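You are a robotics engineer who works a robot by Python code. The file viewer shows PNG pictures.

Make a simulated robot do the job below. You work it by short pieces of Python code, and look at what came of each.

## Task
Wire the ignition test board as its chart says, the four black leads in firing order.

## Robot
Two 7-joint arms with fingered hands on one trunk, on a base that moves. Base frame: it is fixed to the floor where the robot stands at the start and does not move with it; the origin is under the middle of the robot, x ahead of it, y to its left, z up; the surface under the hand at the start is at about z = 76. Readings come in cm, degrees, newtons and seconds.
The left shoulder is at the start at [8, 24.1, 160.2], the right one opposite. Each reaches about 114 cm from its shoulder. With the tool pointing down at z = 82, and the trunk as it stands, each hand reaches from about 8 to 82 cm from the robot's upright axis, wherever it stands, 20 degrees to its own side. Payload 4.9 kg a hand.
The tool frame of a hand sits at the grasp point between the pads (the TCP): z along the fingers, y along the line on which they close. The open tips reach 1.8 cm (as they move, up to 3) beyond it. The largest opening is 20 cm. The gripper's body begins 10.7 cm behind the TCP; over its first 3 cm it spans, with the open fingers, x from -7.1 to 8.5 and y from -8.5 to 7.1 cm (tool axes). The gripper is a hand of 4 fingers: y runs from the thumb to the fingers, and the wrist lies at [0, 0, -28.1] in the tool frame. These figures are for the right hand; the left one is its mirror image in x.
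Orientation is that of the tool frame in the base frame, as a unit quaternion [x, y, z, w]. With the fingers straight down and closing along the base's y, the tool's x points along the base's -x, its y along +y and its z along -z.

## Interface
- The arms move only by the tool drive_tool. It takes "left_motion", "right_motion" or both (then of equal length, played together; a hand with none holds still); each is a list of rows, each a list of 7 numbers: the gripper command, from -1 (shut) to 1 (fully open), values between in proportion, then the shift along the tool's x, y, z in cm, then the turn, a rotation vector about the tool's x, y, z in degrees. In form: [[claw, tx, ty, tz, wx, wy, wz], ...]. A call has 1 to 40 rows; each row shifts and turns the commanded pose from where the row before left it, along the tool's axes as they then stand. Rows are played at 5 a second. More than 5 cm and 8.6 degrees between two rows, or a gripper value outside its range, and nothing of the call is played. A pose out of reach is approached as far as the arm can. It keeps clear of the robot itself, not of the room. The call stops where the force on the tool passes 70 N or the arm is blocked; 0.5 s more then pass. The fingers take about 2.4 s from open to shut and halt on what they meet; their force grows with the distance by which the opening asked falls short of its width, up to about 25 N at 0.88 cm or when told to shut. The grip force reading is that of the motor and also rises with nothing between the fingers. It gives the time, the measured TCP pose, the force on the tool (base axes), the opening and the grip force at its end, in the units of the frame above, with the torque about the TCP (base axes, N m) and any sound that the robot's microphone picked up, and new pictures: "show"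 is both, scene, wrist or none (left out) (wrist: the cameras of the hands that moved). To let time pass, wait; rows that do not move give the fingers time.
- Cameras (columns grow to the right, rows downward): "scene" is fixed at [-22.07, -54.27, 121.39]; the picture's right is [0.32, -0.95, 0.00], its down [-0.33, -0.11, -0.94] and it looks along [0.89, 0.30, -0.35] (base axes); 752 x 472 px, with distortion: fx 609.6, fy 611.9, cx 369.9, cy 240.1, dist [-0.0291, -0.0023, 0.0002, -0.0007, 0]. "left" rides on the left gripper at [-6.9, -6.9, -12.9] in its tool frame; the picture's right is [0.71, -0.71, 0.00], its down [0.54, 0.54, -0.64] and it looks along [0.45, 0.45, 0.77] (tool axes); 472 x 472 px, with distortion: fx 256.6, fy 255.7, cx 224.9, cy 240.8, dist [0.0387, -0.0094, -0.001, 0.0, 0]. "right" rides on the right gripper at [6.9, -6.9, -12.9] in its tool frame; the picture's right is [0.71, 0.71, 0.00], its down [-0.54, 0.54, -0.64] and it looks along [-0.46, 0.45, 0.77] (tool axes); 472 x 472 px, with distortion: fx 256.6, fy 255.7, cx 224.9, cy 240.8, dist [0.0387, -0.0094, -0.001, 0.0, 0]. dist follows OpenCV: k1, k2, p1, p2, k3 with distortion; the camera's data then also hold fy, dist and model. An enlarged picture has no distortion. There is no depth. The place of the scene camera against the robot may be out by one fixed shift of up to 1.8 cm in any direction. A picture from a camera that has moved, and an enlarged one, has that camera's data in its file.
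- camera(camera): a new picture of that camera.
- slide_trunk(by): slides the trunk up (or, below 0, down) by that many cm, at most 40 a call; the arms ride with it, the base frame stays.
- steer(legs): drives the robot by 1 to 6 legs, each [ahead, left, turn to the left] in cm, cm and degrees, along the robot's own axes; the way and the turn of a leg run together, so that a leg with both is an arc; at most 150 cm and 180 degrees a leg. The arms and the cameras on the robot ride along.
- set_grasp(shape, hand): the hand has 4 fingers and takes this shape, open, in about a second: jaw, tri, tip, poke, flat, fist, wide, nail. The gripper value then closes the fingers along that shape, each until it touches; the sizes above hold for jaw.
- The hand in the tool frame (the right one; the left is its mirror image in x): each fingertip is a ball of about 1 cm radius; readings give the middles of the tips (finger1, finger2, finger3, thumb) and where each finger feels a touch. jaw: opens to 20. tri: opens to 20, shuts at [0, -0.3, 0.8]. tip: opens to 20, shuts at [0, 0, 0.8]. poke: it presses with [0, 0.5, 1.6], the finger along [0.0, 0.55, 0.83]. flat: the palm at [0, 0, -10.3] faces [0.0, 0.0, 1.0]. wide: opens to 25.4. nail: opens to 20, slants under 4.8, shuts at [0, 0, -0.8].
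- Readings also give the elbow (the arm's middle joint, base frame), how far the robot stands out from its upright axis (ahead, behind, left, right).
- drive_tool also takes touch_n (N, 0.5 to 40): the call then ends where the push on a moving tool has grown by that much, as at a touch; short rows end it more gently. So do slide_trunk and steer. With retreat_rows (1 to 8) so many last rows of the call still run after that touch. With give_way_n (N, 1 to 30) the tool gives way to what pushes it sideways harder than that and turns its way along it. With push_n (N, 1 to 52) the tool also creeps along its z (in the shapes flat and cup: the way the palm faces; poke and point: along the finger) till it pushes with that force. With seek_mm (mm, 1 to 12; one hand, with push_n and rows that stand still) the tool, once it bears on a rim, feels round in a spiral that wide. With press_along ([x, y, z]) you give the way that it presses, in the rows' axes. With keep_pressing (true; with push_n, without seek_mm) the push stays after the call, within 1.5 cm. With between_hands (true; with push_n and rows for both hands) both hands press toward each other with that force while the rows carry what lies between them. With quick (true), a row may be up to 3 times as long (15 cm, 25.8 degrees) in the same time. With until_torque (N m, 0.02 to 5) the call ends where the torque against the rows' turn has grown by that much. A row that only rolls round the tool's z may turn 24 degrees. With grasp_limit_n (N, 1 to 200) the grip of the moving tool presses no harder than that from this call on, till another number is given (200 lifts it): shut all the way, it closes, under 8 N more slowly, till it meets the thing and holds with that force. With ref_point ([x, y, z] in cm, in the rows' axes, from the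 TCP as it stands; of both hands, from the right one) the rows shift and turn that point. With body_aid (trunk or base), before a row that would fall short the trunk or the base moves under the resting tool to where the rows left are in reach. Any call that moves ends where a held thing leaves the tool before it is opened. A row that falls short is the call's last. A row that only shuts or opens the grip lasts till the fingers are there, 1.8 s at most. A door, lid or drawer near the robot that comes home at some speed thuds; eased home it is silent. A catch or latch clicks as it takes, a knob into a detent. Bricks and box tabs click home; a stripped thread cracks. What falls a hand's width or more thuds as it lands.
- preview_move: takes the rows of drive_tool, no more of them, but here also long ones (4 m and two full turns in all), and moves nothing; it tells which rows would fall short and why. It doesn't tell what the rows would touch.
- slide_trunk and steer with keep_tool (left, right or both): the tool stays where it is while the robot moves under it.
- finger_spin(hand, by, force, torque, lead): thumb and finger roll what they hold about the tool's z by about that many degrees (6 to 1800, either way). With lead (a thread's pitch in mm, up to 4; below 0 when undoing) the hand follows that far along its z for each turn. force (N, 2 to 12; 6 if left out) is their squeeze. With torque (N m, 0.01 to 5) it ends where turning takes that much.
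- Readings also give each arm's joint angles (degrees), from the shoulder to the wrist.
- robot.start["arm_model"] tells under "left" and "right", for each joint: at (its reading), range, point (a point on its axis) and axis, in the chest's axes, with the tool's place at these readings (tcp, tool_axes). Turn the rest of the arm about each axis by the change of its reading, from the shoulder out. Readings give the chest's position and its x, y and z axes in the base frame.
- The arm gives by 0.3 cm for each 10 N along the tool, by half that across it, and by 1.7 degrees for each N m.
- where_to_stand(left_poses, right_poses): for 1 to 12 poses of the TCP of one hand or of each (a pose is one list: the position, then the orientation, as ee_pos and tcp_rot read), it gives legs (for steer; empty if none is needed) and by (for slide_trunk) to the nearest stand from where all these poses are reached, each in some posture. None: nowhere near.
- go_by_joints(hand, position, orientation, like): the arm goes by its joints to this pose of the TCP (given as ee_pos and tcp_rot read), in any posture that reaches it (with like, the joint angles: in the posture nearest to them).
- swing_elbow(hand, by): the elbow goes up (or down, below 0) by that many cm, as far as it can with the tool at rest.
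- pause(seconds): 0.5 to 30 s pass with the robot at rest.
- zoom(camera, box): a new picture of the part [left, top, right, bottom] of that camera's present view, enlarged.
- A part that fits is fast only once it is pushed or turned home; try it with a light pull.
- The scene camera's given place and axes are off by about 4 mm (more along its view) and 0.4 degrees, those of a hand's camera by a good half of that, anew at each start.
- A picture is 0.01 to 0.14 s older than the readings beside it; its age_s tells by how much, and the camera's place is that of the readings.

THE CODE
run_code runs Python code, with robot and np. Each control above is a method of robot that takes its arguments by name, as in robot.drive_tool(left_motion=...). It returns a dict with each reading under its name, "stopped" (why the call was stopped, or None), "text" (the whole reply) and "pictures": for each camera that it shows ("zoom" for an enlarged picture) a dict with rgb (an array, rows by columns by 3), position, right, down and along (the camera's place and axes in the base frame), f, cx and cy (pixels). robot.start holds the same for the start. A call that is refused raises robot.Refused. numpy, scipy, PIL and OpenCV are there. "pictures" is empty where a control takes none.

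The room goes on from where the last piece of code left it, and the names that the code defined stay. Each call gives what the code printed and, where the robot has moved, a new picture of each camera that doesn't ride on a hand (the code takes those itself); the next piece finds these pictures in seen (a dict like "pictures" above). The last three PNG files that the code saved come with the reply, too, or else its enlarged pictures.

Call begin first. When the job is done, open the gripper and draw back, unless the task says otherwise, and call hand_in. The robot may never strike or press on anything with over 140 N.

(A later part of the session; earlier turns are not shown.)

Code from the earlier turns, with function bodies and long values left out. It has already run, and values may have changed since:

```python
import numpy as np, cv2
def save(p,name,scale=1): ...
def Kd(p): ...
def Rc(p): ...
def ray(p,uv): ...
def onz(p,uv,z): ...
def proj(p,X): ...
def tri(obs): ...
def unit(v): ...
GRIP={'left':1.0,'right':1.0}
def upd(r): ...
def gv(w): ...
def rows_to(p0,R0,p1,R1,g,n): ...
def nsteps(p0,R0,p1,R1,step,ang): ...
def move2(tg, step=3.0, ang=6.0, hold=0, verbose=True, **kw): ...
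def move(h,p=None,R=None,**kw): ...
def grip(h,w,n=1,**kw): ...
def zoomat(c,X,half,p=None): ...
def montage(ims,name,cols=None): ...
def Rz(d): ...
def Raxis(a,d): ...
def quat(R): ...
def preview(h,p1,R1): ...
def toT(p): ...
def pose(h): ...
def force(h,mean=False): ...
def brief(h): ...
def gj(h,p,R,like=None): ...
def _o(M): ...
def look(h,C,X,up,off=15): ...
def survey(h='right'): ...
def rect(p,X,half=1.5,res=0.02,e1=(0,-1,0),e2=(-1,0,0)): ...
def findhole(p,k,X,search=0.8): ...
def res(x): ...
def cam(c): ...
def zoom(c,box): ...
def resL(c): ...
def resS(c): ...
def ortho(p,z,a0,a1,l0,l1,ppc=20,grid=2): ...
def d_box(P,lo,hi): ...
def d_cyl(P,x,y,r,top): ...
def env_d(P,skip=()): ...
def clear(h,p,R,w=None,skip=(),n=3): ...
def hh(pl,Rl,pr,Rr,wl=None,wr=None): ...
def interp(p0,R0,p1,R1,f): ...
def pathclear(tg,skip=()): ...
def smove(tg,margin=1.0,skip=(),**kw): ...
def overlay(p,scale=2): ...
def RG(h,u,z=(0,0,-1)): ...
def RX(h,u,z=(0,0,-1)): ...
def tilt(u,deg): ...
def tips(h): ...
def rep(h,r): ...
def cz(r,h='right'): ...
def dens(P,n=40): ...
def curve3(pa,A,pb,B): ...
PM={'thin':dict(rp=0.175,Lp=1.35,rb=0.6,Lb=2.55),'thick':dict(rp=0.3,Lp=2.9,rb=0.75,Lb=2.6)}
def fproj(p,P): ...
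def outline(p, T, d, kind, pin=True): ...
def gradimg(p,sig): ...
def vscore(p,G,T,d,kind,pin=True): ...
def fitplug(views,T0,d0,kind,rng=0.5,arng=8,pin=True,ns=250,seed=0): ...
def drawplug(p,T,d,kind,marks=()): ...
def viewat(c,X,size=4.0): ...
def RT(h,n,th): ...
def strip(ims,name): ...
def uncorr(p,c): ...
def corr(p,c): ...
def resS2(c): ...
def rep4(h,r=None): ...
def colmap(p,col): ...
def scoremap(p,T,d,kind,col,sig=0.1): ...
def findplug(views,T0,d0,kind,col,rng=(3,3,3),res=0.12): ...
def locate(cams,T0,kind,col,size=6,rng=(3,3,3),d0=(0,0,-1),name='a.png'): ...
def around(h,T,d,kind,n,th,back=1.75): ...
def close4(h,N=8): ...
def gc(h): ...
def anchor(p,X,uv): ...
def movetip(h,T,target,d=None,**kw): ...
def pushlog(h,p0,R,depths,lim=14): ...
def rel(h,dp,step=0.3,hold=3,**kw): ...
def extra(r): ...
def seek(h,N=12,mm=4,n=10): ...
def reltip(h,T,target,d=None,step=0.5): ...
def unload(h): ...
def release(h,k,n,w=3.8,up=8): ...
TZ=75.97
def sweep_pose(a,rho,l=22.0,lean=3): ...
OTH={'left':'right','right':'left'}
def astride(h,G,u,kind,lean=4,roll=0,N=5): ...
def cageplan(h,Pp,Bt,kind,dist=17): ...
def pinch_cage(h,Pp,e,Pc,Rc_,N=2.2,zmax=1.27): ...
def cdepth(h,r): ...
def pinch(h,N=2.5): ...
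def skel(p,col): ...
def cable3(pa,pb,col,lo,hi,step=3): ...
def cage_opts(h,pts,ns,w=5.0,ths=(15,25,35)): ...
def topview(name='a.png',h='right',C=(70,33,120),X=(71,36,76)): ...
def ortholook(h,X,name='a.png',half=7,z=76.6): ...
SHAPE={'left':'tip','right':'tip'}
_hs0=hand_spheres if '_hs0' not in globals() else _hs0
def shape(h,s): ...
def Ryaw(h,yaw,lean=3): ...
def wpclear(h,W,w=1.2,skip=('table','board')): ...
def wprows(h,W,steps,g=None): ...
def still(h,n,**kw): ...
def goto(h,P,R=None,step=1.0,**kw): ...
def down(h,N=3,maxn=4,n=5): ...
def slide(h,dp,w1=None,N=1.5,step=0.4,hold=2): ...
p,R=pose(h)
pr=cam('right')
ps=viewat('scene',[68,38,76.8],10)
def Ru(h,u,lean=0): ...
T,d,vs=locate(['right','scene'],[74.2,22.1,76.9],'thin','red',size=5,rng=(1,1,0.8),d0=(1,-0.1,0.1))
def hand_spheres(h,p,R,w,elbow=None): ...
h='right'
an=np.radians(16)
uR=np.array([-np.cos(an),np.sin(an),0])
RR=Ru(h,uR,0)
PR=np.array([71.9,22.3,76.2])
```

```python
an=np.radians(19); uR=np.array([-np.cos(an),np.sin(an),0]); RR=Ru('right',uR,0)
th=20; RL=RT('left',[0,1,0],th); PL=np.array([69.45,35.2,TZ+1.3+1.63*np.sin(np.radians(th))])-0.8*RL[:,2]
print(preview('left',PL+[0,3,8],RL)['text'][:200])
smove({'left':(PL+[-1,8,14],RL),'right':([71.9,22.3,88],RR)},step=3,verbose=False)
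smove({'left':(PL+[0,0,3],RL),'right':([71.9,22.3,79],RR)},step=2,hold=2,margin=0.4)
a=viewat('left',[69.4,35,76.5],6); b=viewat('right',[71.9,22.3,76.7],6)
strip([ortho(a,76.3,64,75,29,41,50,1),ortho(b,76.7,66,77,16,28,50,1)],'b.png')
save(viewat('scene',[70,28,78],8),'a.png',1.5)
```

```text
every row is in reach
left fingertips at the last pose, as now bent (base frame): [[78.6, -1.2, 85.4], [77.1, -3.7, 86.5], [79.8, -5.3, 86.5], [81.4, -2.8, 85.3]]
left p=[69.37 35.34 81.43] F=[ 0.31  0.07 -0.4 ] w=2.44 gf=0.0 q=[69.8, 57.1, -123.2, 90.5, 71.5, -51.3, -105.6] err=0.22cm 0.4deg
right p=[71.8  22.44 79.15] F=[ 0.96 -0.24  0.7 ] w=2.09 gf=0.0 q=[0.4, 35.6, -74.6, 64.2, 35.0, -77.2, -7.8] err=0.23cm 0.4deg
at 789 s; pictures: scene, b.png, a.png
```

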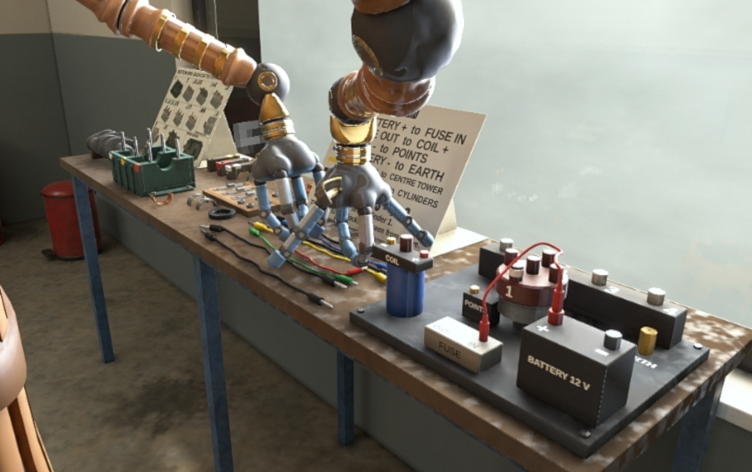

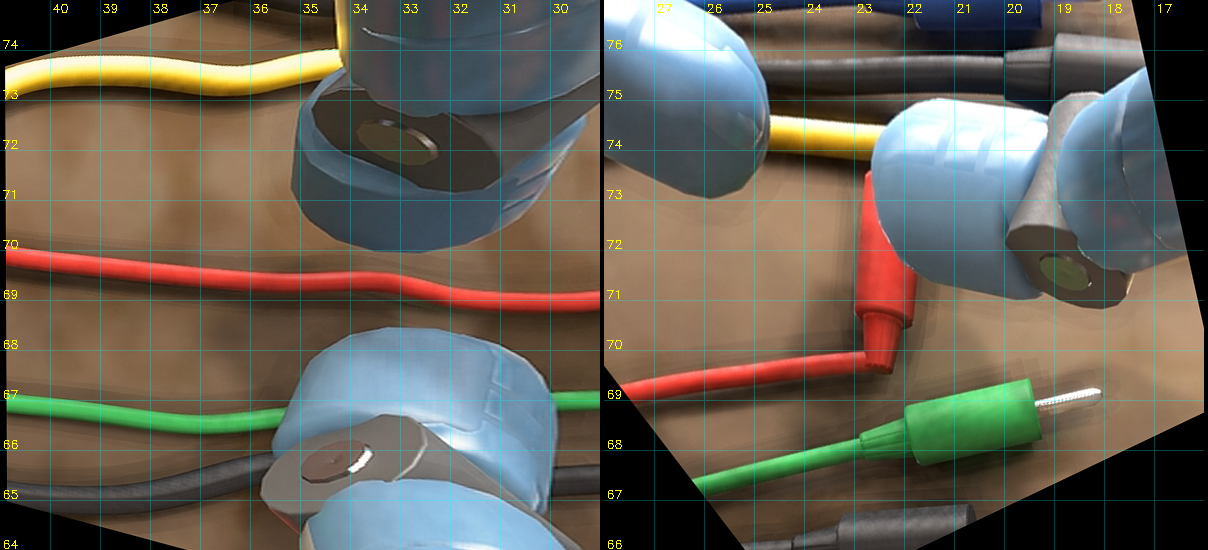

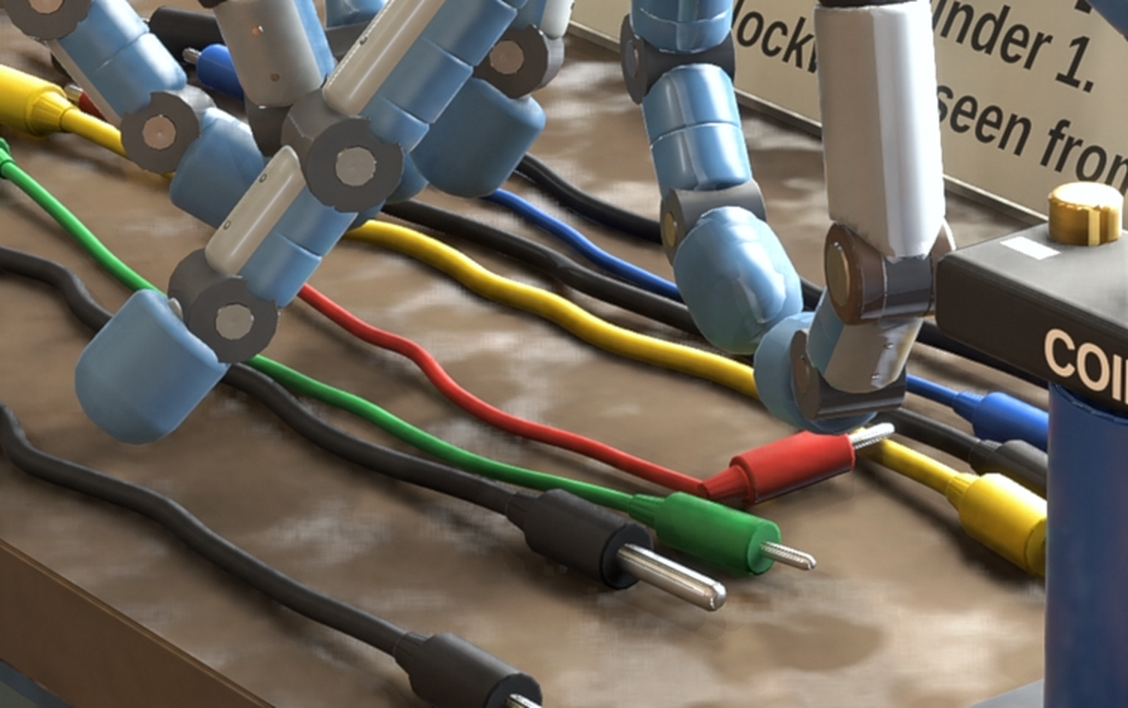

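```python
r=move('left',PL,RL,step=0.8,hold=2,verbose=False); rep4('left',r)
h='right'
goto(h,[71.95,22.4,77.9],RR); rel(h,[0,0,-1.3],step=0.45,hold=1)
r=down(h,3); rep4(h,r)
def nailshut(h,N=5,lift=1.6):
    GRIP[h]=-1
    r=upd(robot.drive_tool(**{h+'_motion':[[-1,0,0,0,0,0,0]]*4},push_n=3,grasp_limit_n=N)); rep4(h,r)
    p,R=pose(h); r=move(h,p+[0,0,lift],R,step=0.8,hold=1,verbose=False); rep4(h,r); return r
if pose(h)[0][2]<76.45:
    r=nailshut(h); p,R=pose(h)
    strip([viewat(h,p+[0,0,0.8],4),viewat('scene',p+[0,0,0.8],4)],'a.png')
```

```text
left p=[69.31 35.7  78.63] F=[-0.63 -0.5  -0.6 ] w=2.44 gf=0.0 [[-2.13, -0.02, 0.85], [0.02, 2.25, 0.79], [2.19, -0.02, 0.72], [-0.04, -2.28, 0.93]] None
rel [ 0.   0.  -1.3] got [-0.07  0.1  -1.4 ] F [ 0.14 -0.03 -0.5 ] 
right p=[71.92 22.37 76.14] F=[-0.13 -0.55  2.3 ] w=2.09 gf=0.0 [[0.01, 1.95, -0.77], [-0.05, -1.99, -0.77]] [None, [0.04, 1.96, 0.05], None, [-0.02, -2.0, 0.08]] None
right p=[71.92 22.37 76.14] F=[-0.13 -0.55  2.3 ] w=2.09 gf=0.0 [[14.19, -0.06, -0.98], [0.01, 1.95, -0.77], [-14.6, -0.04, -1.3], [-0.05, -1.99, -0.77]] [None, [0.04, 1.96, 0.05], None, [-0.02, -2.0, 0.08]]
right p=[72.04 22.29 76.2 ] F=[-0.1  -0.41  5.8 ] w=0.94 gf=5.1 [[13.68, -0.05, -0.6], [-0.11, 1.3, -0.8], [-13.74, 0.01, -0.56], [0.01, -1.41, -0.75]] [[13.68, 0.05, 0.16], [-0.2, 0.62, -0.71], [-13.74, 0.0, 0.17], [0.11, -0.57, -0.59]]
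right p=[72.   22.35 77.74] F=[0.12 0.19 0.  ] w=0.92 gf=4.8 [[12.08, 0.0, 0.31], [-0.11, 1.3, -0.8], [-12.13, 0.03, 0.25], [0.01, -1.41, -0.75]] [None, [-0.2, 0.62, -0.72], None, [0.08, -0.59, -0.63]]
at 796 s; pictures: scene, a.png
```

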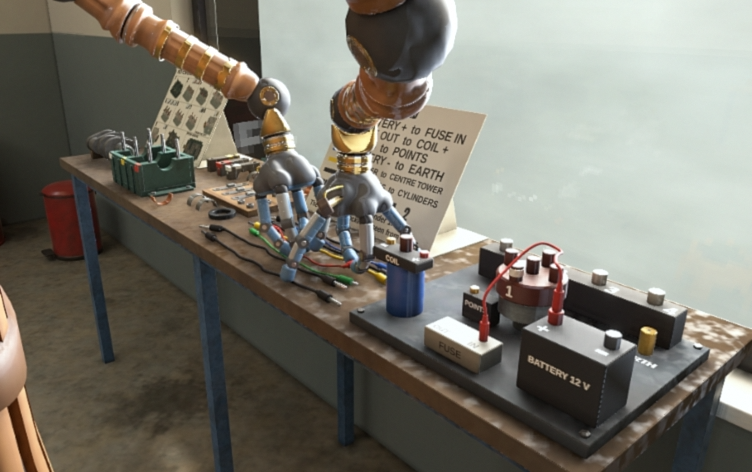

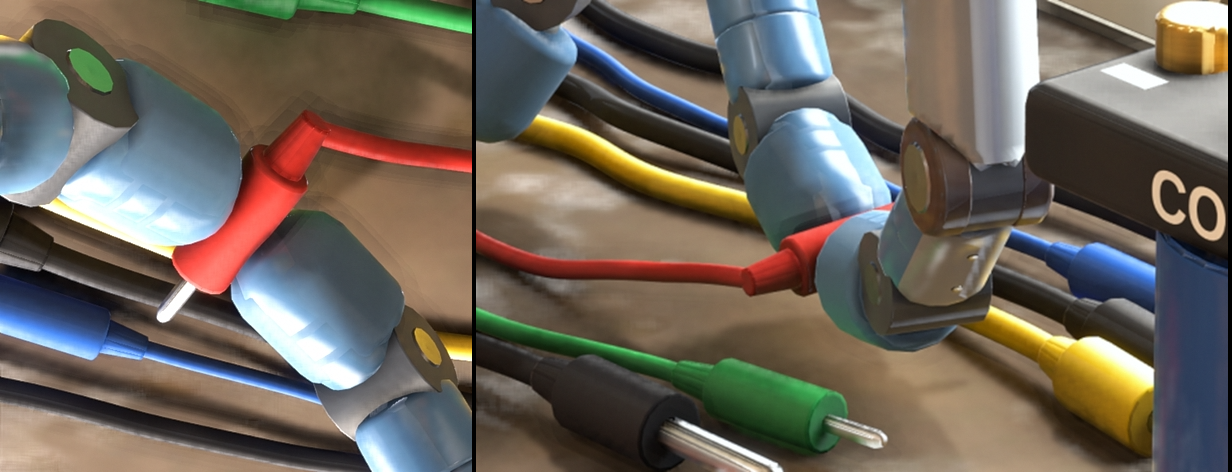

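```python
h='right'; p,R=pose(h)
print(pathclear({h:([71.6,22.8,85],R)},skip=('table',)))
r=move(h,[71.6,22.8,85],R,step=0.8,hold=1,verbose=False); rep4(h,r)
G=gc('left')
a=viewat('left',G+[0,0,1],6); b=viewat('scene',G+[0,-3,2],8); c=viewat('right',G+[0,0,1],8); strip([a,b,c],'a.png')
C=cable3(c,b,'red',np.array([66,24,75.8]),np.array([74,42,87]),step=12); print(G,np.round(C[np.argsort(C[:,1])],2).tolist())
```

```text
(1.52, 'right chart f=0.05')
right p=[71.72 22.93 84.89] F=[-0.72 -0.55  0.  ] w=0.91 gf=4.9 [[12.08, 0.0, 0.31], [-0.11, 1.3, -0.8], [-12.13, 0.03, 0.25], [0.01, -1.41, -0.75]] [None, [-0.18, 0.61, -0.74], None, [0.06, -0.61, -0.66]]
[69.34 35.44 77.89] [[69.46, 25.08, 84.0], [69.45, 25.27, 83.84], [69.39, 25.72, 83.52], [69.38, 26.03, 83.28], [69.3, 26.44, 82.96], [69.31, 27.24, 82.28], [69.28, 27.39, 82.16], [69.24, 27.68, 81.96], [69.21, 27.78, 81.88], [69.32, 28.55, 81.28], [69.33, 29.69, 80.6], [69.34, 29.87, 80.52], [69.34, 30.0, 80.48], [69.34, 31.24, 79.96], [69.36, 31.56, 79.88], [69.32, 31.98, 79.76], [69.34, 32.73, 79.52], [69.44, 33.65, 79.12]]
at 799 s; pictures: scene, a.png
```

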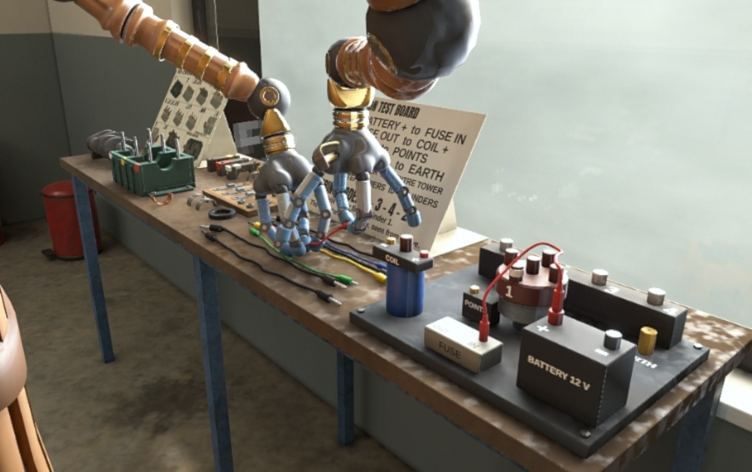

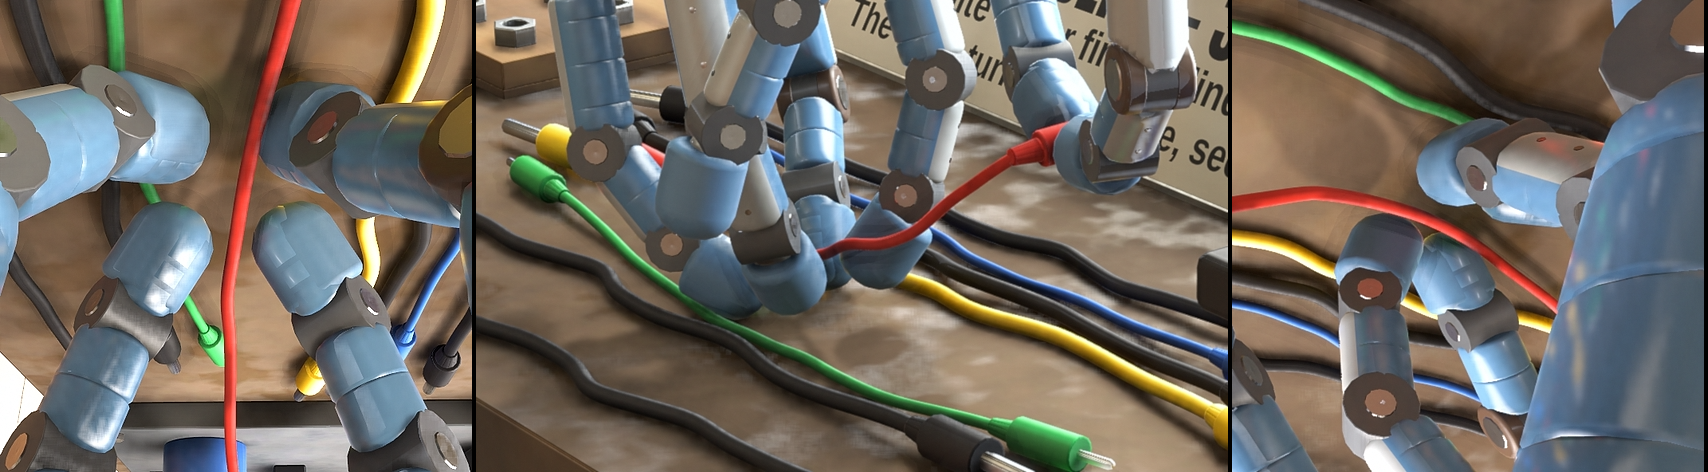

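```python
h='right'; p,R=pose(h)
r=move(h,p+[0,0.3,2.5],R,step=0.8,hold=1,verbose=False); rep4(h,r)
r=grip('left',0,n=3,grasp_limit_n=200); rep4('left',r)
pl_,Rl_=pose('left')
r=smove({'left':(pl_+[0.5,0.5,4],Rl_),'right':([71.9,23,79.5],R)},step=1.0,margin=0.4,skip=('table',),verbose=False); rep4(h,r)
G=gc('left')
a=viewat('left',G+[0,0,1],6); b=viewat('scene',G+[0,-3,0],10); strip([a,b],'a.png')
```

```text
right p=[71.71 23.25 87.44] F=[-0.65 -0.28  0.5 ] w=0.91 gf=4.7 [[12.08, 0.0, 0.31], [-0.11, 1.3, -0.8], [-12.13, 0.03, 0.25], [0.01, -1.41, -0.75]] [None, [-0.17, 0.59, -0.65], None, [-0.02, -0.6, -0.62]]
left p=[69.31 35.74 78.64] F=[ 0.15  0.33 -0.3 ] w=0.0 gf=25.3 [[-0.97, 0.06, 1.23], [-0.08, 1.11, 1.22], [0.86, 0.13, 1.23], [-0.05, -0.88, 1.22]] None
right p=[71.67 22.91 79.41] F=[-0.56 -0.81 -0.6 ] w=0.9 gf=5.1 [[12.08, 0.0, 0.31], [-0.08, 1.39, -0.78], [-12.13, 0.03, 0.25], [0.01, -1.41, -0.75]] [None, [-0.19, 0.55, -0.7], None, [0.12, -0.61, -0.62]]
at 805 s; pictures: scene, a.png
```

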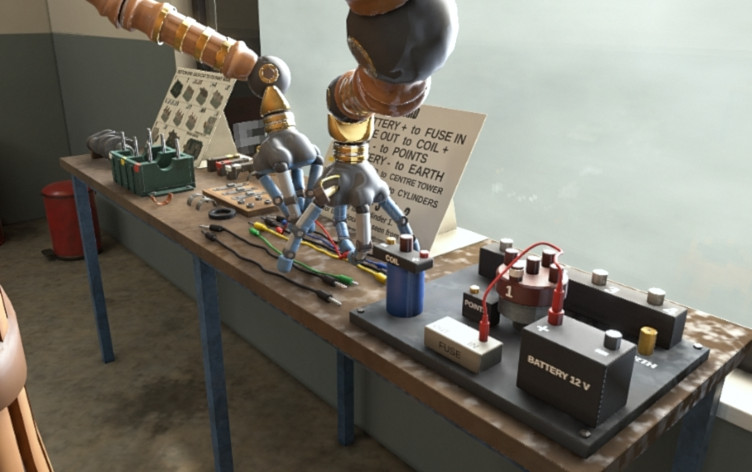

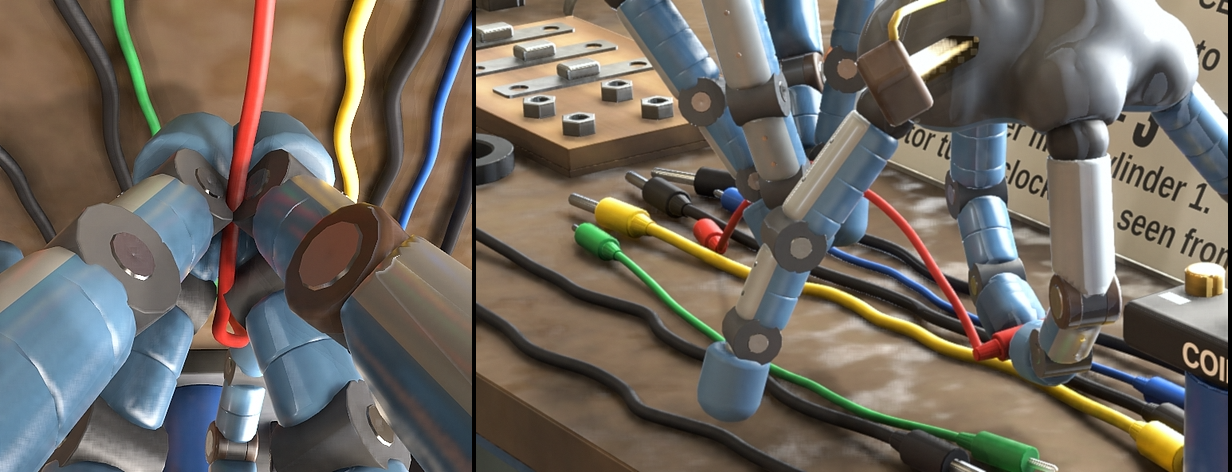

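```python
h='right'; p,R=pose(h)
r=move(h,[71.6,23,77.6],R,step=0.6,verbose=False)
r=grip(h,2.4,n=3,grasp_limit_n=200); rep4(h,r)
smove({h:([71.3,21.5,84],R)},step=1.5,margin=0.3,skip=('table',),verbose=False)
smove({h:([69,14,100],R)},step=3,verbose=False)
shape(h,'jaw'); grip(h,5.5,n=4)
nR=np.array([0,-1.,0]); print(preview(h,[67,18,98],RT(h,nR,31))['text'][:300])
pl_,Rl_=pose('left')
smove({'left':([68,36.5,95],Rl_)},step=1.2,verbose=False)
smove({'left':([67,37,106],RT('left',[0,1,0],25)),'right':([67,19,97],RT(h,nR,31))},step=1.2,hold=4)
save(viewat('scene',[67,36,95],16),'a.png',1.5); save(cam('right'),'b.png',1.5)
```

```text
right p=[71.79 23.02 77.62] F=[-0.62 -0.14 -0.1 ] w=2.45 gf=0.1 [[14.43, -0.01, -1.22], [0.08, 2.16, -0.8], [-14.31, 0.05, -1.13], [-0.06, -2.01, -0.77]] None
every row is in reach
right fingertips at the last pose, as now bent (base frame): [[63.6, -19.4, 96.1], [65.9, -15.6, 98.8], [70.3, -18.3, 98.7], [68.1, -22.1, 96.1]]
left p=[ 66.92  36.96 106.14] F=[ 0.07  0.27 -0.3 ] w=0.0 gf=11.9 q=[80.1, 74.3, -112.4, 118.1, 85.6, -62.4, -98.6] err=0.16cm 0.3deg
right p=[67.12 19.17 97.08] F=[ 0.33 -0.15 -0.1 ] w=5.49 gf=0.0 q=[44.4, 37.0, -99.6, 106.6, 50.8, -69.7, -73.0] err=0.22cm 0.1deg
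at 822 s; pictures: scene, a.png, b.png
```

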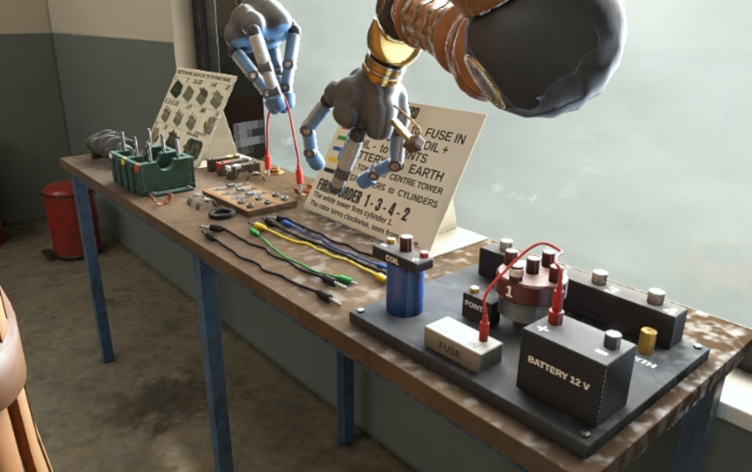

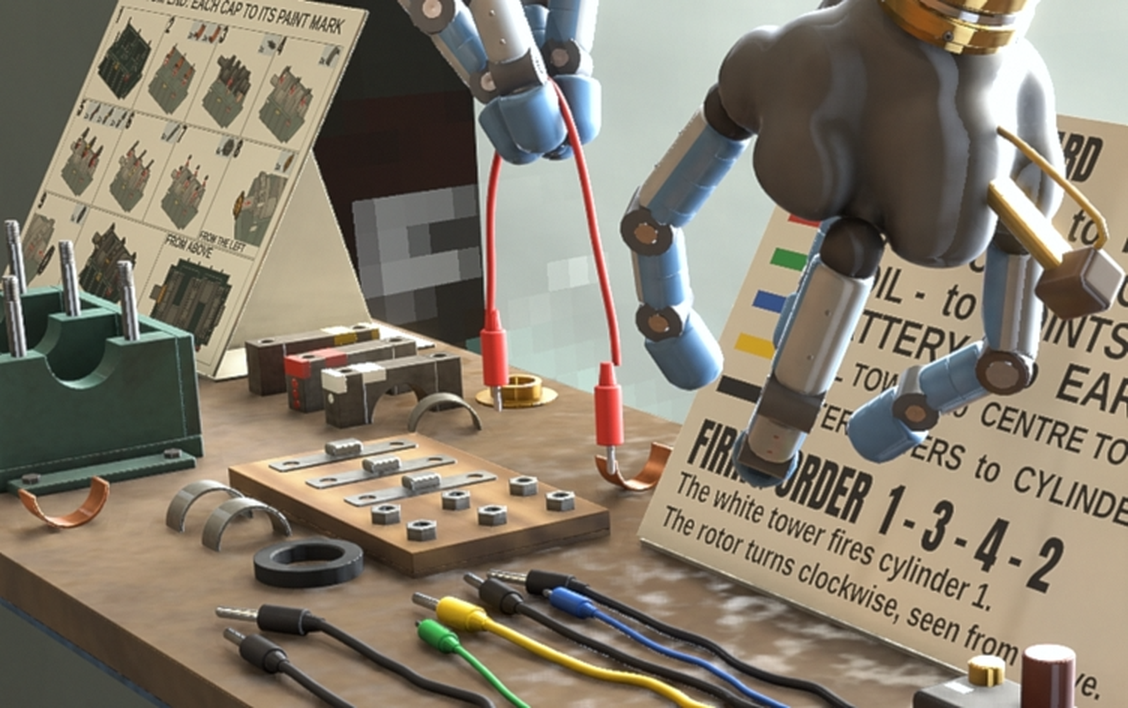

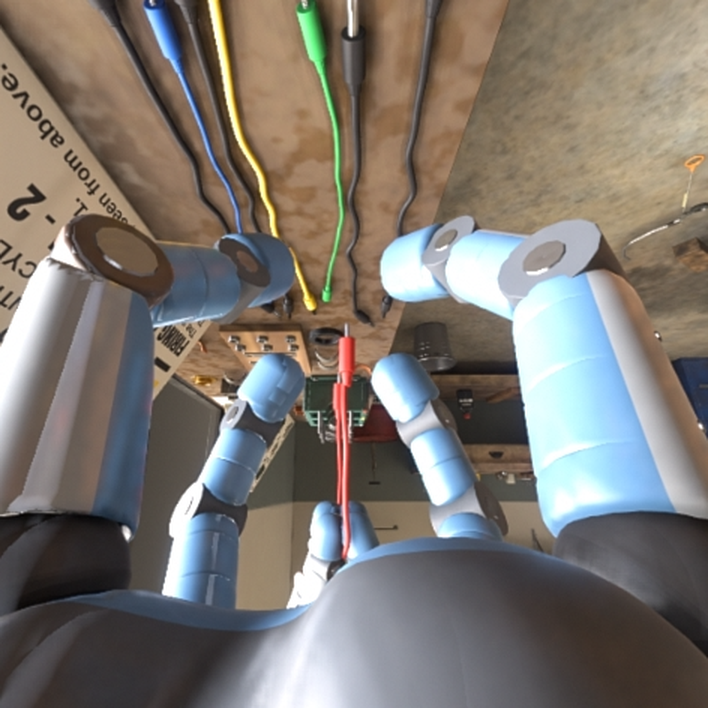

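```python
T,d,vs=locate(['right','scene'],[67,31.5,91.5],'thin','red',size=7,rng=(2,4,3))
G=T-d*(PM['thin']['Lp']+1.75); R=RT('right',nR,32); P=G-0.75*R[:,2]; print(P,hh(*pose('left'),P,R))
```

```text
plug [66.55 32.01 90.51] [-0.01 -0.02 -1.  ] 0.92 [0.44, 0.49]
[66.58 31.67 94.24] 3.902936426145878
at 826 s; pictures: a.png
```

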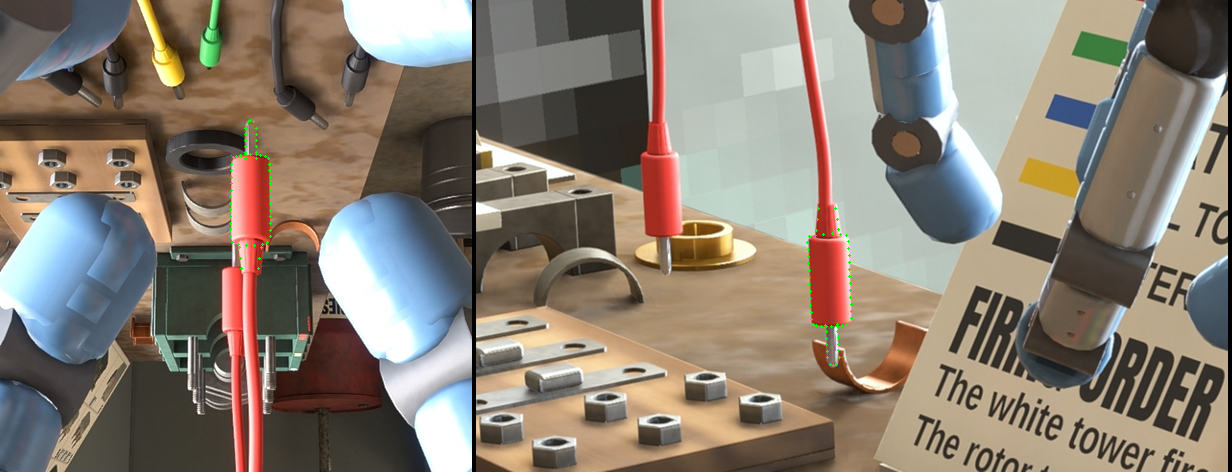

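```python
h='right'
G,P,R=around(h,T,d,'thin',nR,32)
a=viewat(h,G,4); b=viewat('scene',G,4)
r=close4(h)
a2=viewat(h,G,4); b2=viewat('scene',G,4)
montage([drawplug(a,T,d,'thin'),b,a2,b2],'a.png',2); print(gc(h),G)
```

```text
STOPPED stopped in row 1 (right hand): the held thing left the tool; the commanded pose is now the measured one
right p=[66.8  31.68 94.24] F=[0.07 0.86 0.  ] w=2.69 gf=0.0 q=[21.6, 35.0, -88.5, 93.7, 46.9, -63.7, -67.6] err=0.22cm 0.4deg
right p=[66.8  31.68 94.24] F=[-0.25 -0.74  0.9 ] w=0.97 gf=7.8 [[1.39, 0.02, 0.81], [-0.01, 1.39, 0.76], [-1.36, 0.03, 0.73], [-0.06, -1.35, 0.75]] [[0.69, 0.02, 0.95], [-0.05, 0.7, 0.61], [-0.71, 0.06, 0.52], [0.01, -0.55, 0.92]]
[66.78 32.11 93.56] [66.58 32.06 93.61]
at 835 s; pictures: scene, a.png
```

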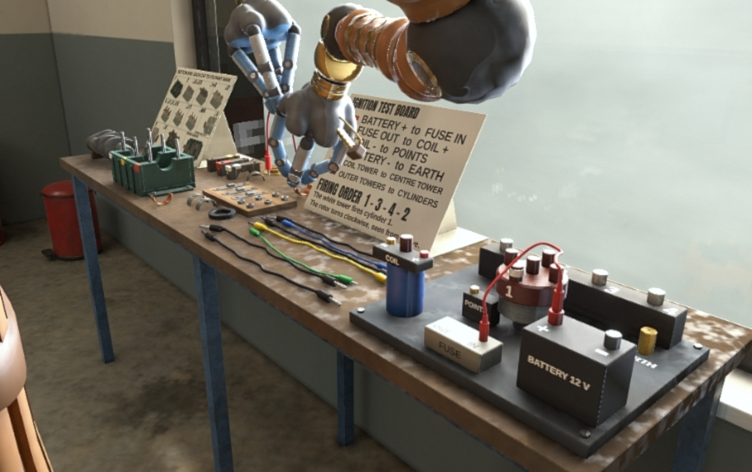

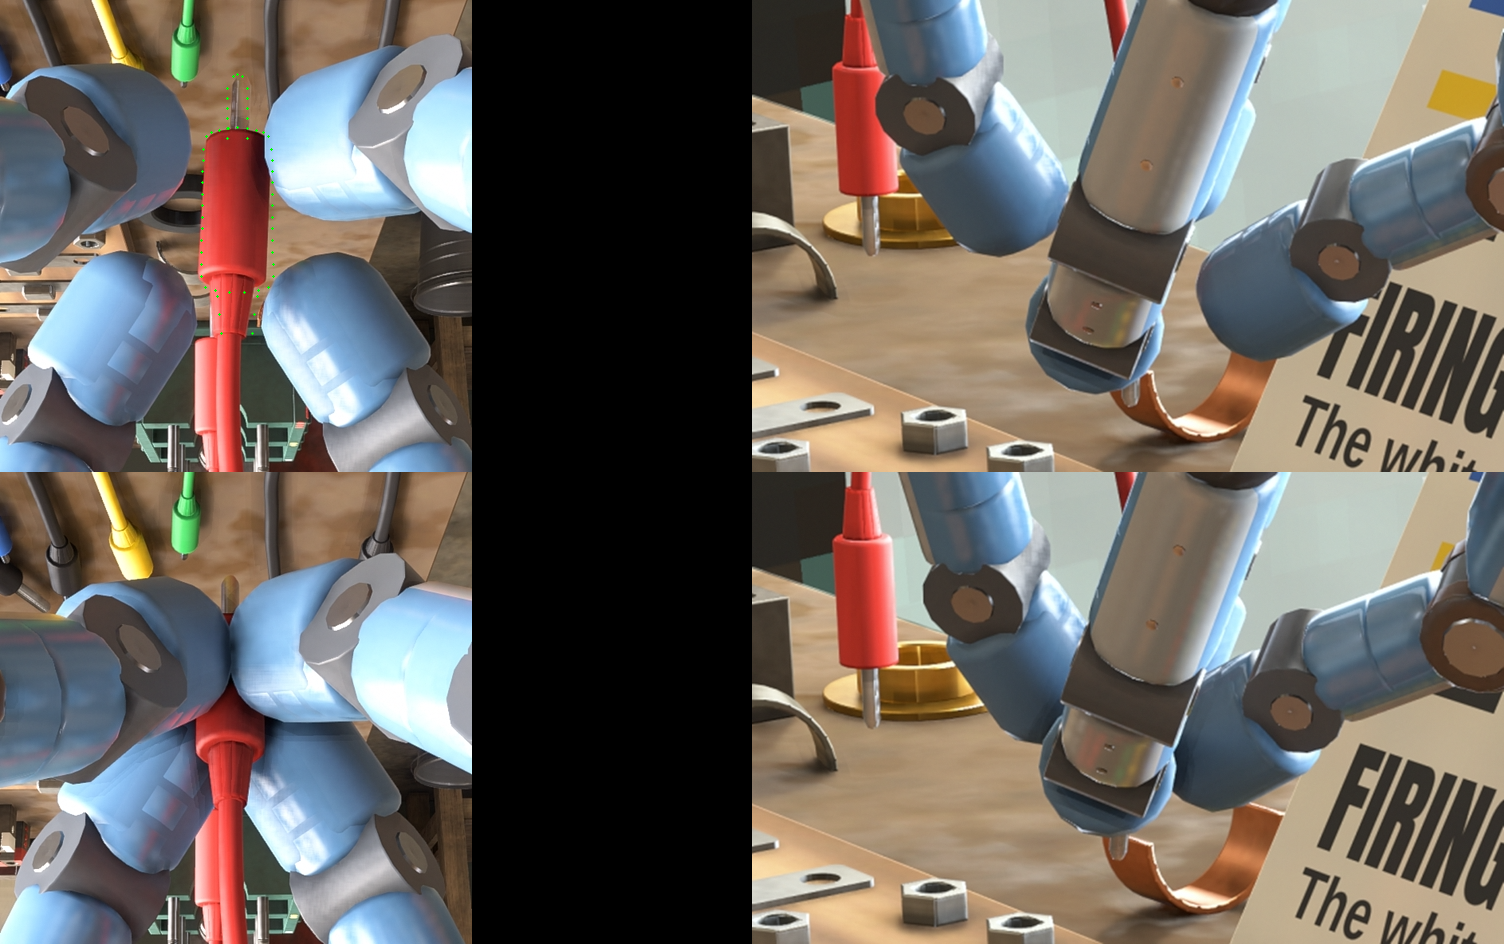

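```python
nL=np.array([0,1.,0]); RRc=RT('right',nR,32); RLc=RT('left',nL,32)
def hang_after_cage(hc,zA=114,lA=30,a=67):
    # hc = hand that holds plug A; the other is the cage
    o=OTH[hc]; s=1 if hc=='right' else -1; Rh=RT(hc,[0,-s,0],32); Ro=RT(o,[0,s,0],32)
    smove({hc:([a,lA-2*s,104],Rh),o:([a,lA+10*s,104],Ro)},step=1.2,verbose=False)
    smove({hc:([a,lA,zA],Rh),o:([a,lA+9*s,zA-12],Ro)},step=1.2,verbose=False)
    smove({o:([a,lA+6.5*s,zA-15],Ro)},step=1.0,verbose=False)
print(hh([67,36.5,99],RLc,[67,30,114],RRc),hh([67,39,102],RLc,[67,30,114],RRc),hh([67,40,104],RLc,[67,28,104],RRc))
hang_after_cage('right')
rep4('right'); save(viewat('scene',[67,33,101],18),'a.png',1.5)
```

```text
5.30597342652738 7.398704194944694 7.937943754489662
right p=[ 66.93  30.15 113.92] F=[-0.34  2.49 -5.9 ] w=0.93 gf=8.3 [[1.34, 0.05, 0.78], [0.02, 1.36, 0.85], [-1.43, 0.06, 0.81], [-0.06, -1.35, 0.75]] None
at 845 s; pictures: scene, a.png
```

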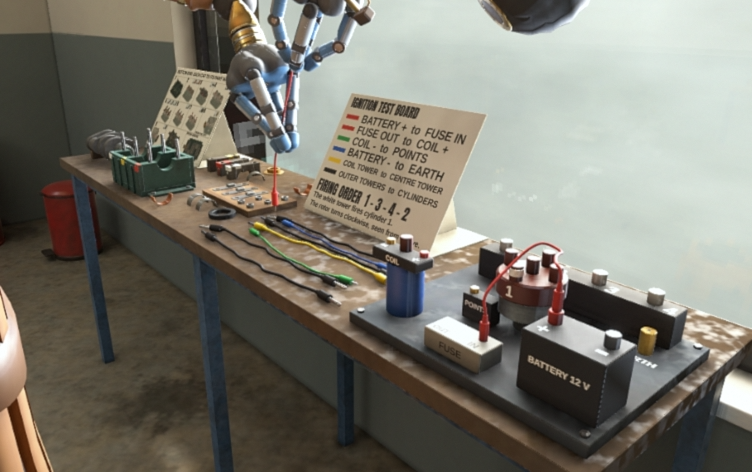

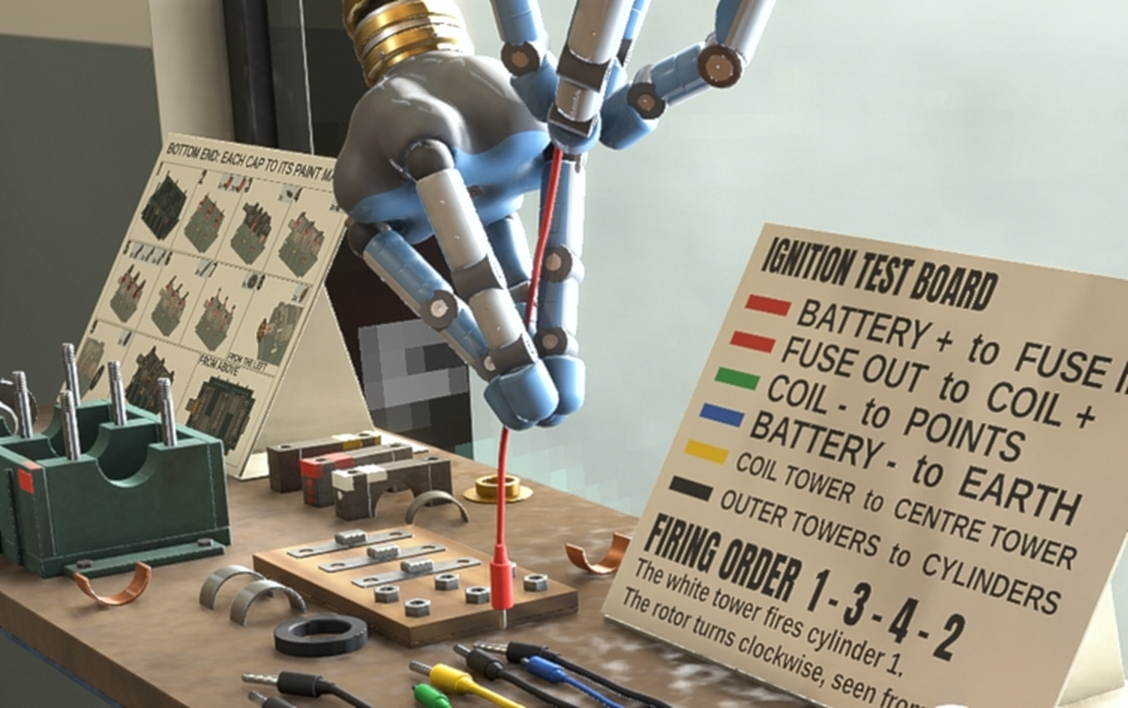

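```python
grip('left',5.5,n=4); rep4('right'); rep4('left')
smove({'left':([67,43,92],RT('left',nL,31))},step=1.5,hold=8,verbose=False)
r=upd(robot.pause(seconds=2)); rep4('right',r)
T,d,vs=locate(['left','scene'],[67,33.5,86.5],'thin','red',size=7,rng=(2.5,4,3))
save(viewat('scene',[67,33,101],18),'b.png',1.2)
```

```text
right p=[ 67.07  30.04 114.18] F=[ 0.1   0.41 -0.7 ] w=0.93 gf=8.2 [[1.34, 0.05, 0.78], [0.02, 1.36, 0.85], [-1.43, 0.06, 0.81], [-0.06, -1.35, 0.75]] None
left p=[67.02 36.35 99.03] F=[-0.58 -0.   -0.6 ] w=5.49 gf=0.0 [[-3.65, 0.01, 0.76], [0.02, 3.73, 0.8], [3.66, -0.01, 0.73], [-0.04, -3.74, 0.85]] None
right p=[ 67.07  30.04 114.19] F=[-0.03 -0.14 -1.  ] w=0.93 gf=8.2 [[1.34, 0.05, 0.78], [0.02, 1.36, 0.85], [-1.43, 0.06, 0.81], [-0.06, -1.35, 0.75]] [[0.57, 0.14, 0.84], [0.0, 0.75, 0.57], [-0.57, -0.03, 0.58], [0.05, -0.56, 0.91]]
plug [65.76 33.64 87.03] [-0.02 -0.06 -1.  ] 0.88 [0.31, 0.46]
at 856 s; pictures: scene, a.png, b.png
```

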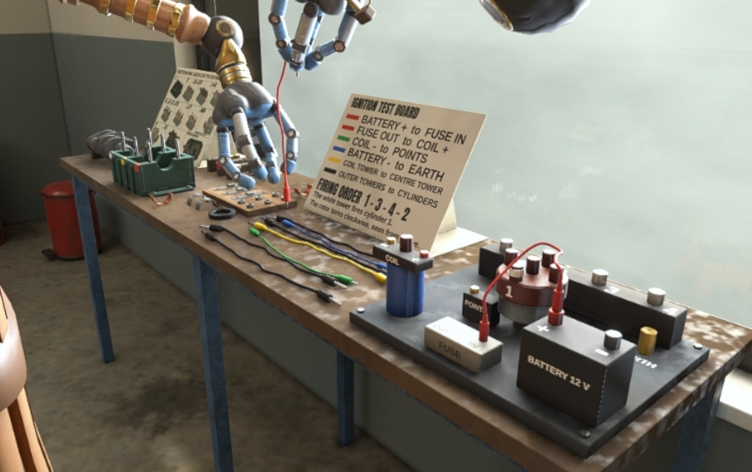

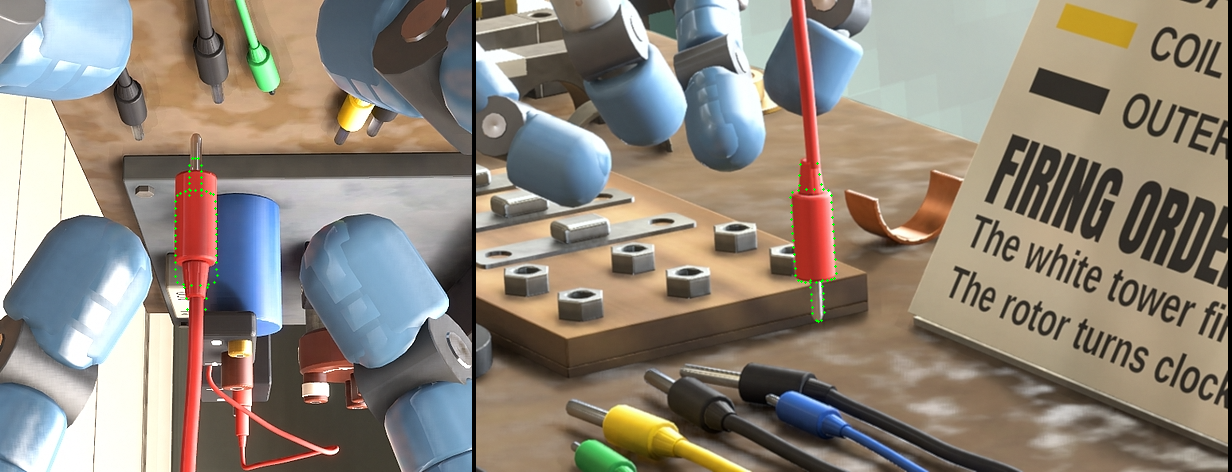

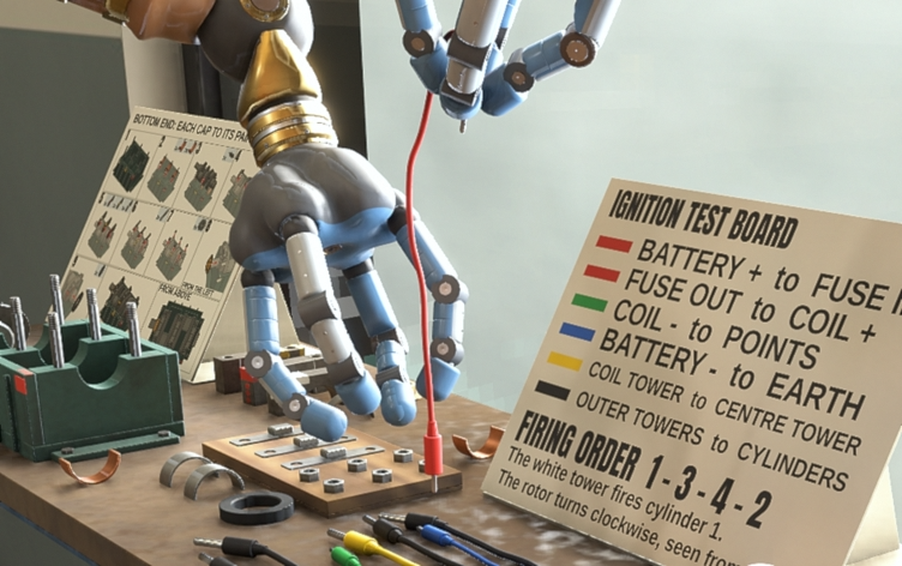

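```python
for i in range(2):
    r=upd(robot.pause(seconds=2))
    T,d,vs=locate(['left','scene'],T,'thin','red',size=6,rng=(1.5,1.5,1.5))
```

```text
plug [65.89 34.25 86.91] [-0.01 -0.02 -1.  ] 0.99 [0.38, 0.49]
plug [65.88 34.22 86.91] [-0.01 -0.02 -1.  ] 0.99 [0.37, 0.49]
at 860 s; pictures: scene, a.png
```

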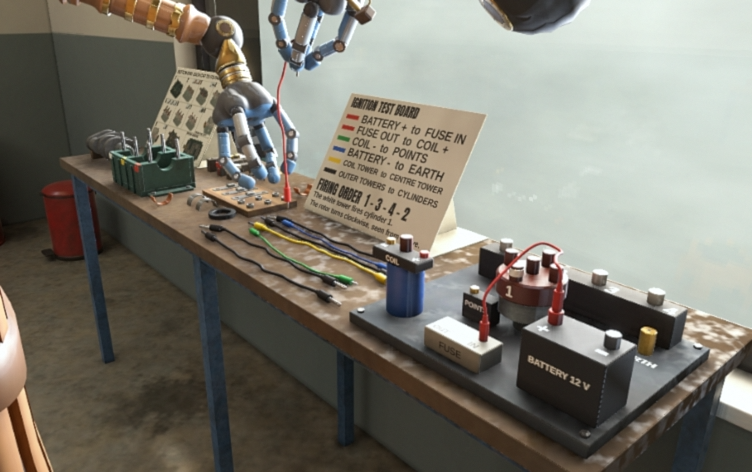

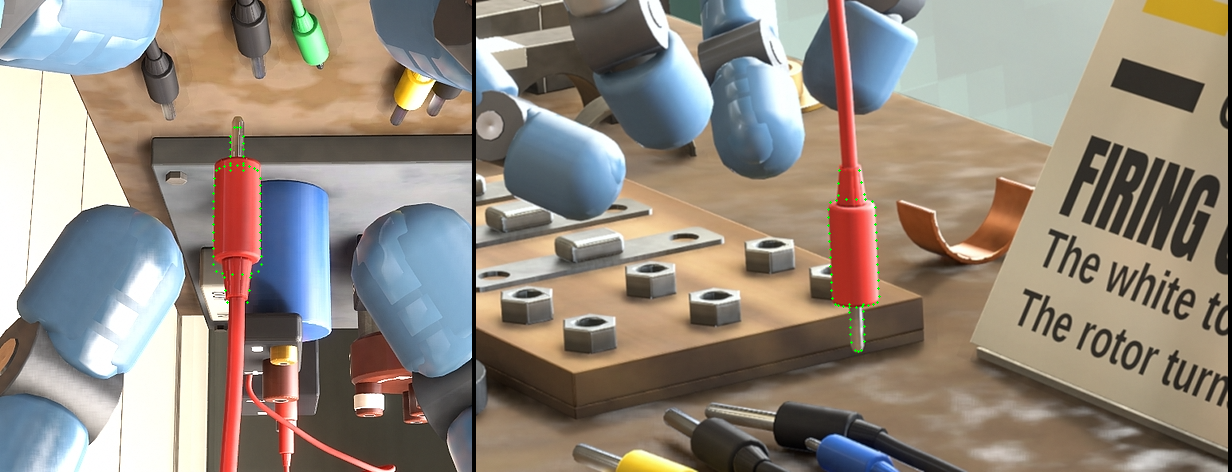

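```python
h='left'; T=T+[0,0,-0.2]
G,P,R=around(h,T,d,'thin',nL,32)
a=viewat(h,G,4); b=viewat('scene',G,4)
r=close4(h)
a2=viewat(h,G,4); b2=viewat('scene',G,4)
strip([drawplug(a,T,d,'thin'),a2,b2],'a.png'); print(gc(h),G)
```

```text
STOPPED stopped in row 1 (left hand): the held thing left the tool; the commanded pose is now the measured one
left p=[65.61 34.6  90.3 ] F=[ 0.93 -0.37  0.  ] w=2.6 gf=0.0 q=[81.6, 59.9, -121.7, 102.1, 83.0, -54.6, -114.4] err=0.33cm 0.2deg
left p=[65.61 34.6  90.3 ] F=[-0.55 -0.45 -0.3 ] w=0.51 gf=6.4 [[-1.32, -0.06, 0.79], [-0.12, 1.35, 0.87], [1.41, -0.04, 0.9], [-0.01, -1.24, 0.93]] [[-0.66, 0.0, 1.03], [0.06, 0.7, 0.8], [0.68, -0.03, 0.71], [0.0, -0.49, 0.95]]
[65.6  34.12 89.66] [65.91 34.27 89.81]
at 868 s; pictures: scene, a.png
```

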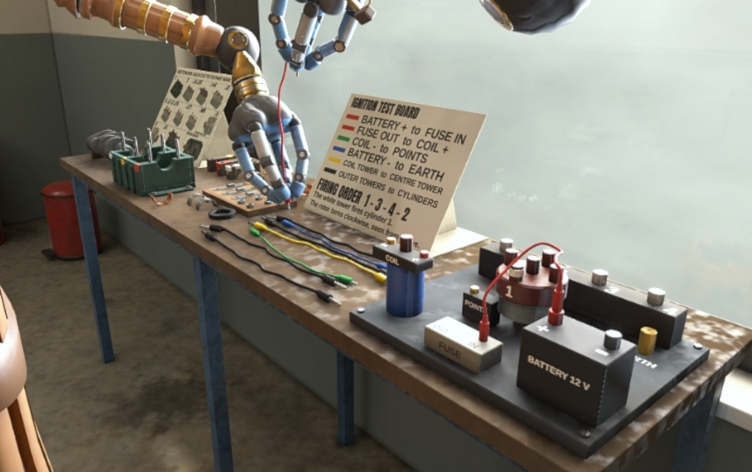

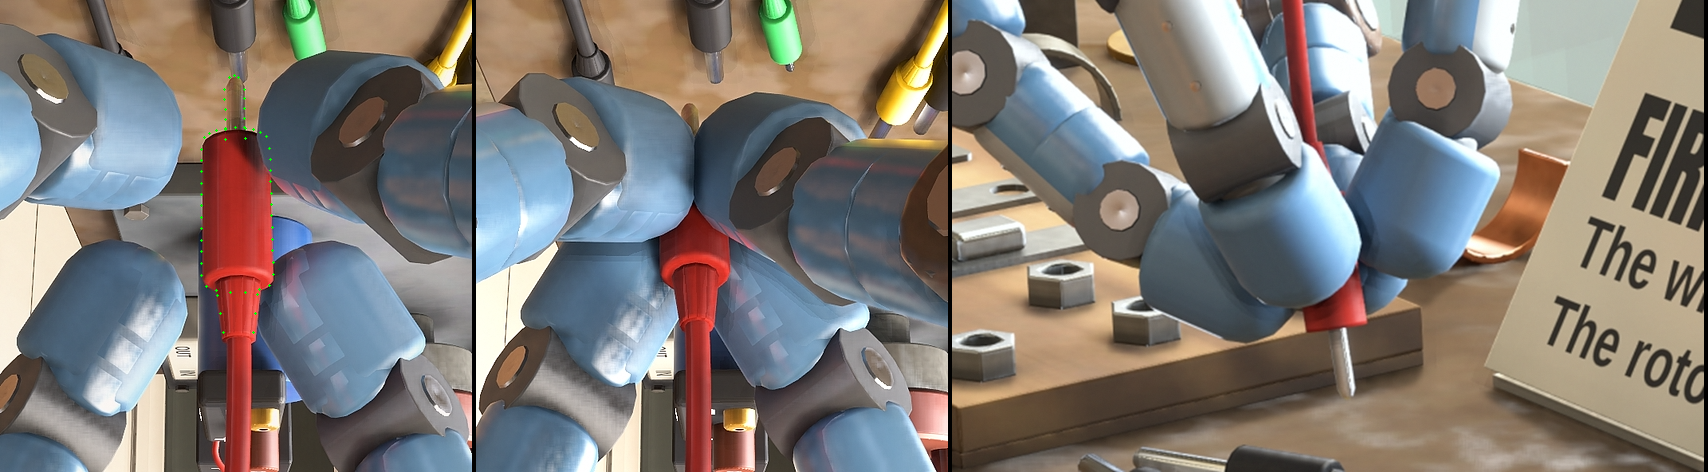

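```python
def tighten(h):
    r=upd(robot.drive_tool(**{h+'_motion':[[-1,0,0,0,0,0,0]]*5},grasp_limit_n=200)); GRIP[h]=-1; rep4(h,r); return r
smove({'right':([66,18,100],RT('right',nR,20)),'left':([66,36,94],RT('left',nL,20))},step=1.5,verbose=False)
tighten('right'); tighten('left')
smove({'right':([66,16,98],RT('right',nR,14)),'left':([66,34,98],RT('left',nL,14))},step=1.5,hold=3,verbose=False)
V={}
for h in('right','left'):
    G=gc(h); V[h]=[viewat(c,G-[0,0,1],3.5) for c in(h,OTH[h],'scene')]; print(h,G)
montage([drawplug(p,gc(h)-[0,0,2.9],[0,0,-1],'thin') for h in V for p in V[h]],'a.png',3)
```

```text
right p=[65.83 17.96 99.87] F=[-0.03 -0.14 -0.1 ] w=1.03 gf=25.2 [[1.29, 0.13, 0.69], [0.07, 1.38, 0.58], [-1.22, 0.07, 0.58], [0.01, -1.23, 0.69]] [[0.6, 0.04, 0.77], [0.01, 0.65, 0.55], [-0.59, -0.06, 0.65], [0.08, -0.57, 0.84]]
left p=[65.88 36.11 94.08] F=[-0.79 -0.24  0.5 ] w=0.5 gf=25.1 [[-1.14, 0.05, 0.71], [-0.06, 1.39, 0.85], [1.4, 0.02, 0.78], [-0.03, -1.09, 0.8]] [[-0.59, 0.08, 0.86], [0.0, 0.84, 0.81], [0.8, 0.05, 0.68], [-0.03, -0.48, 0.92]]
right [65.87 16.5  97.3 ]
left [65.96 33.61 97.14]
Traceback (most recent call last):
  File "code134", line 9, in <module>
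    montage([drawplug(p,gc(h)-[0,0,2.9],[0,0,-1],'thin') for h in V for p in V[h]],'a.png',3)
             ~~~~~~~~^^^^^^^^^^^^^^^^^^^^^^^^^^^^^^^^^^^
TypeError: can't multiply sequence by non-int of type 'float'
at 874 s; pictures: scene, 1035_zoom.png, 1037_zoom.png, 1039_zoom.png
```

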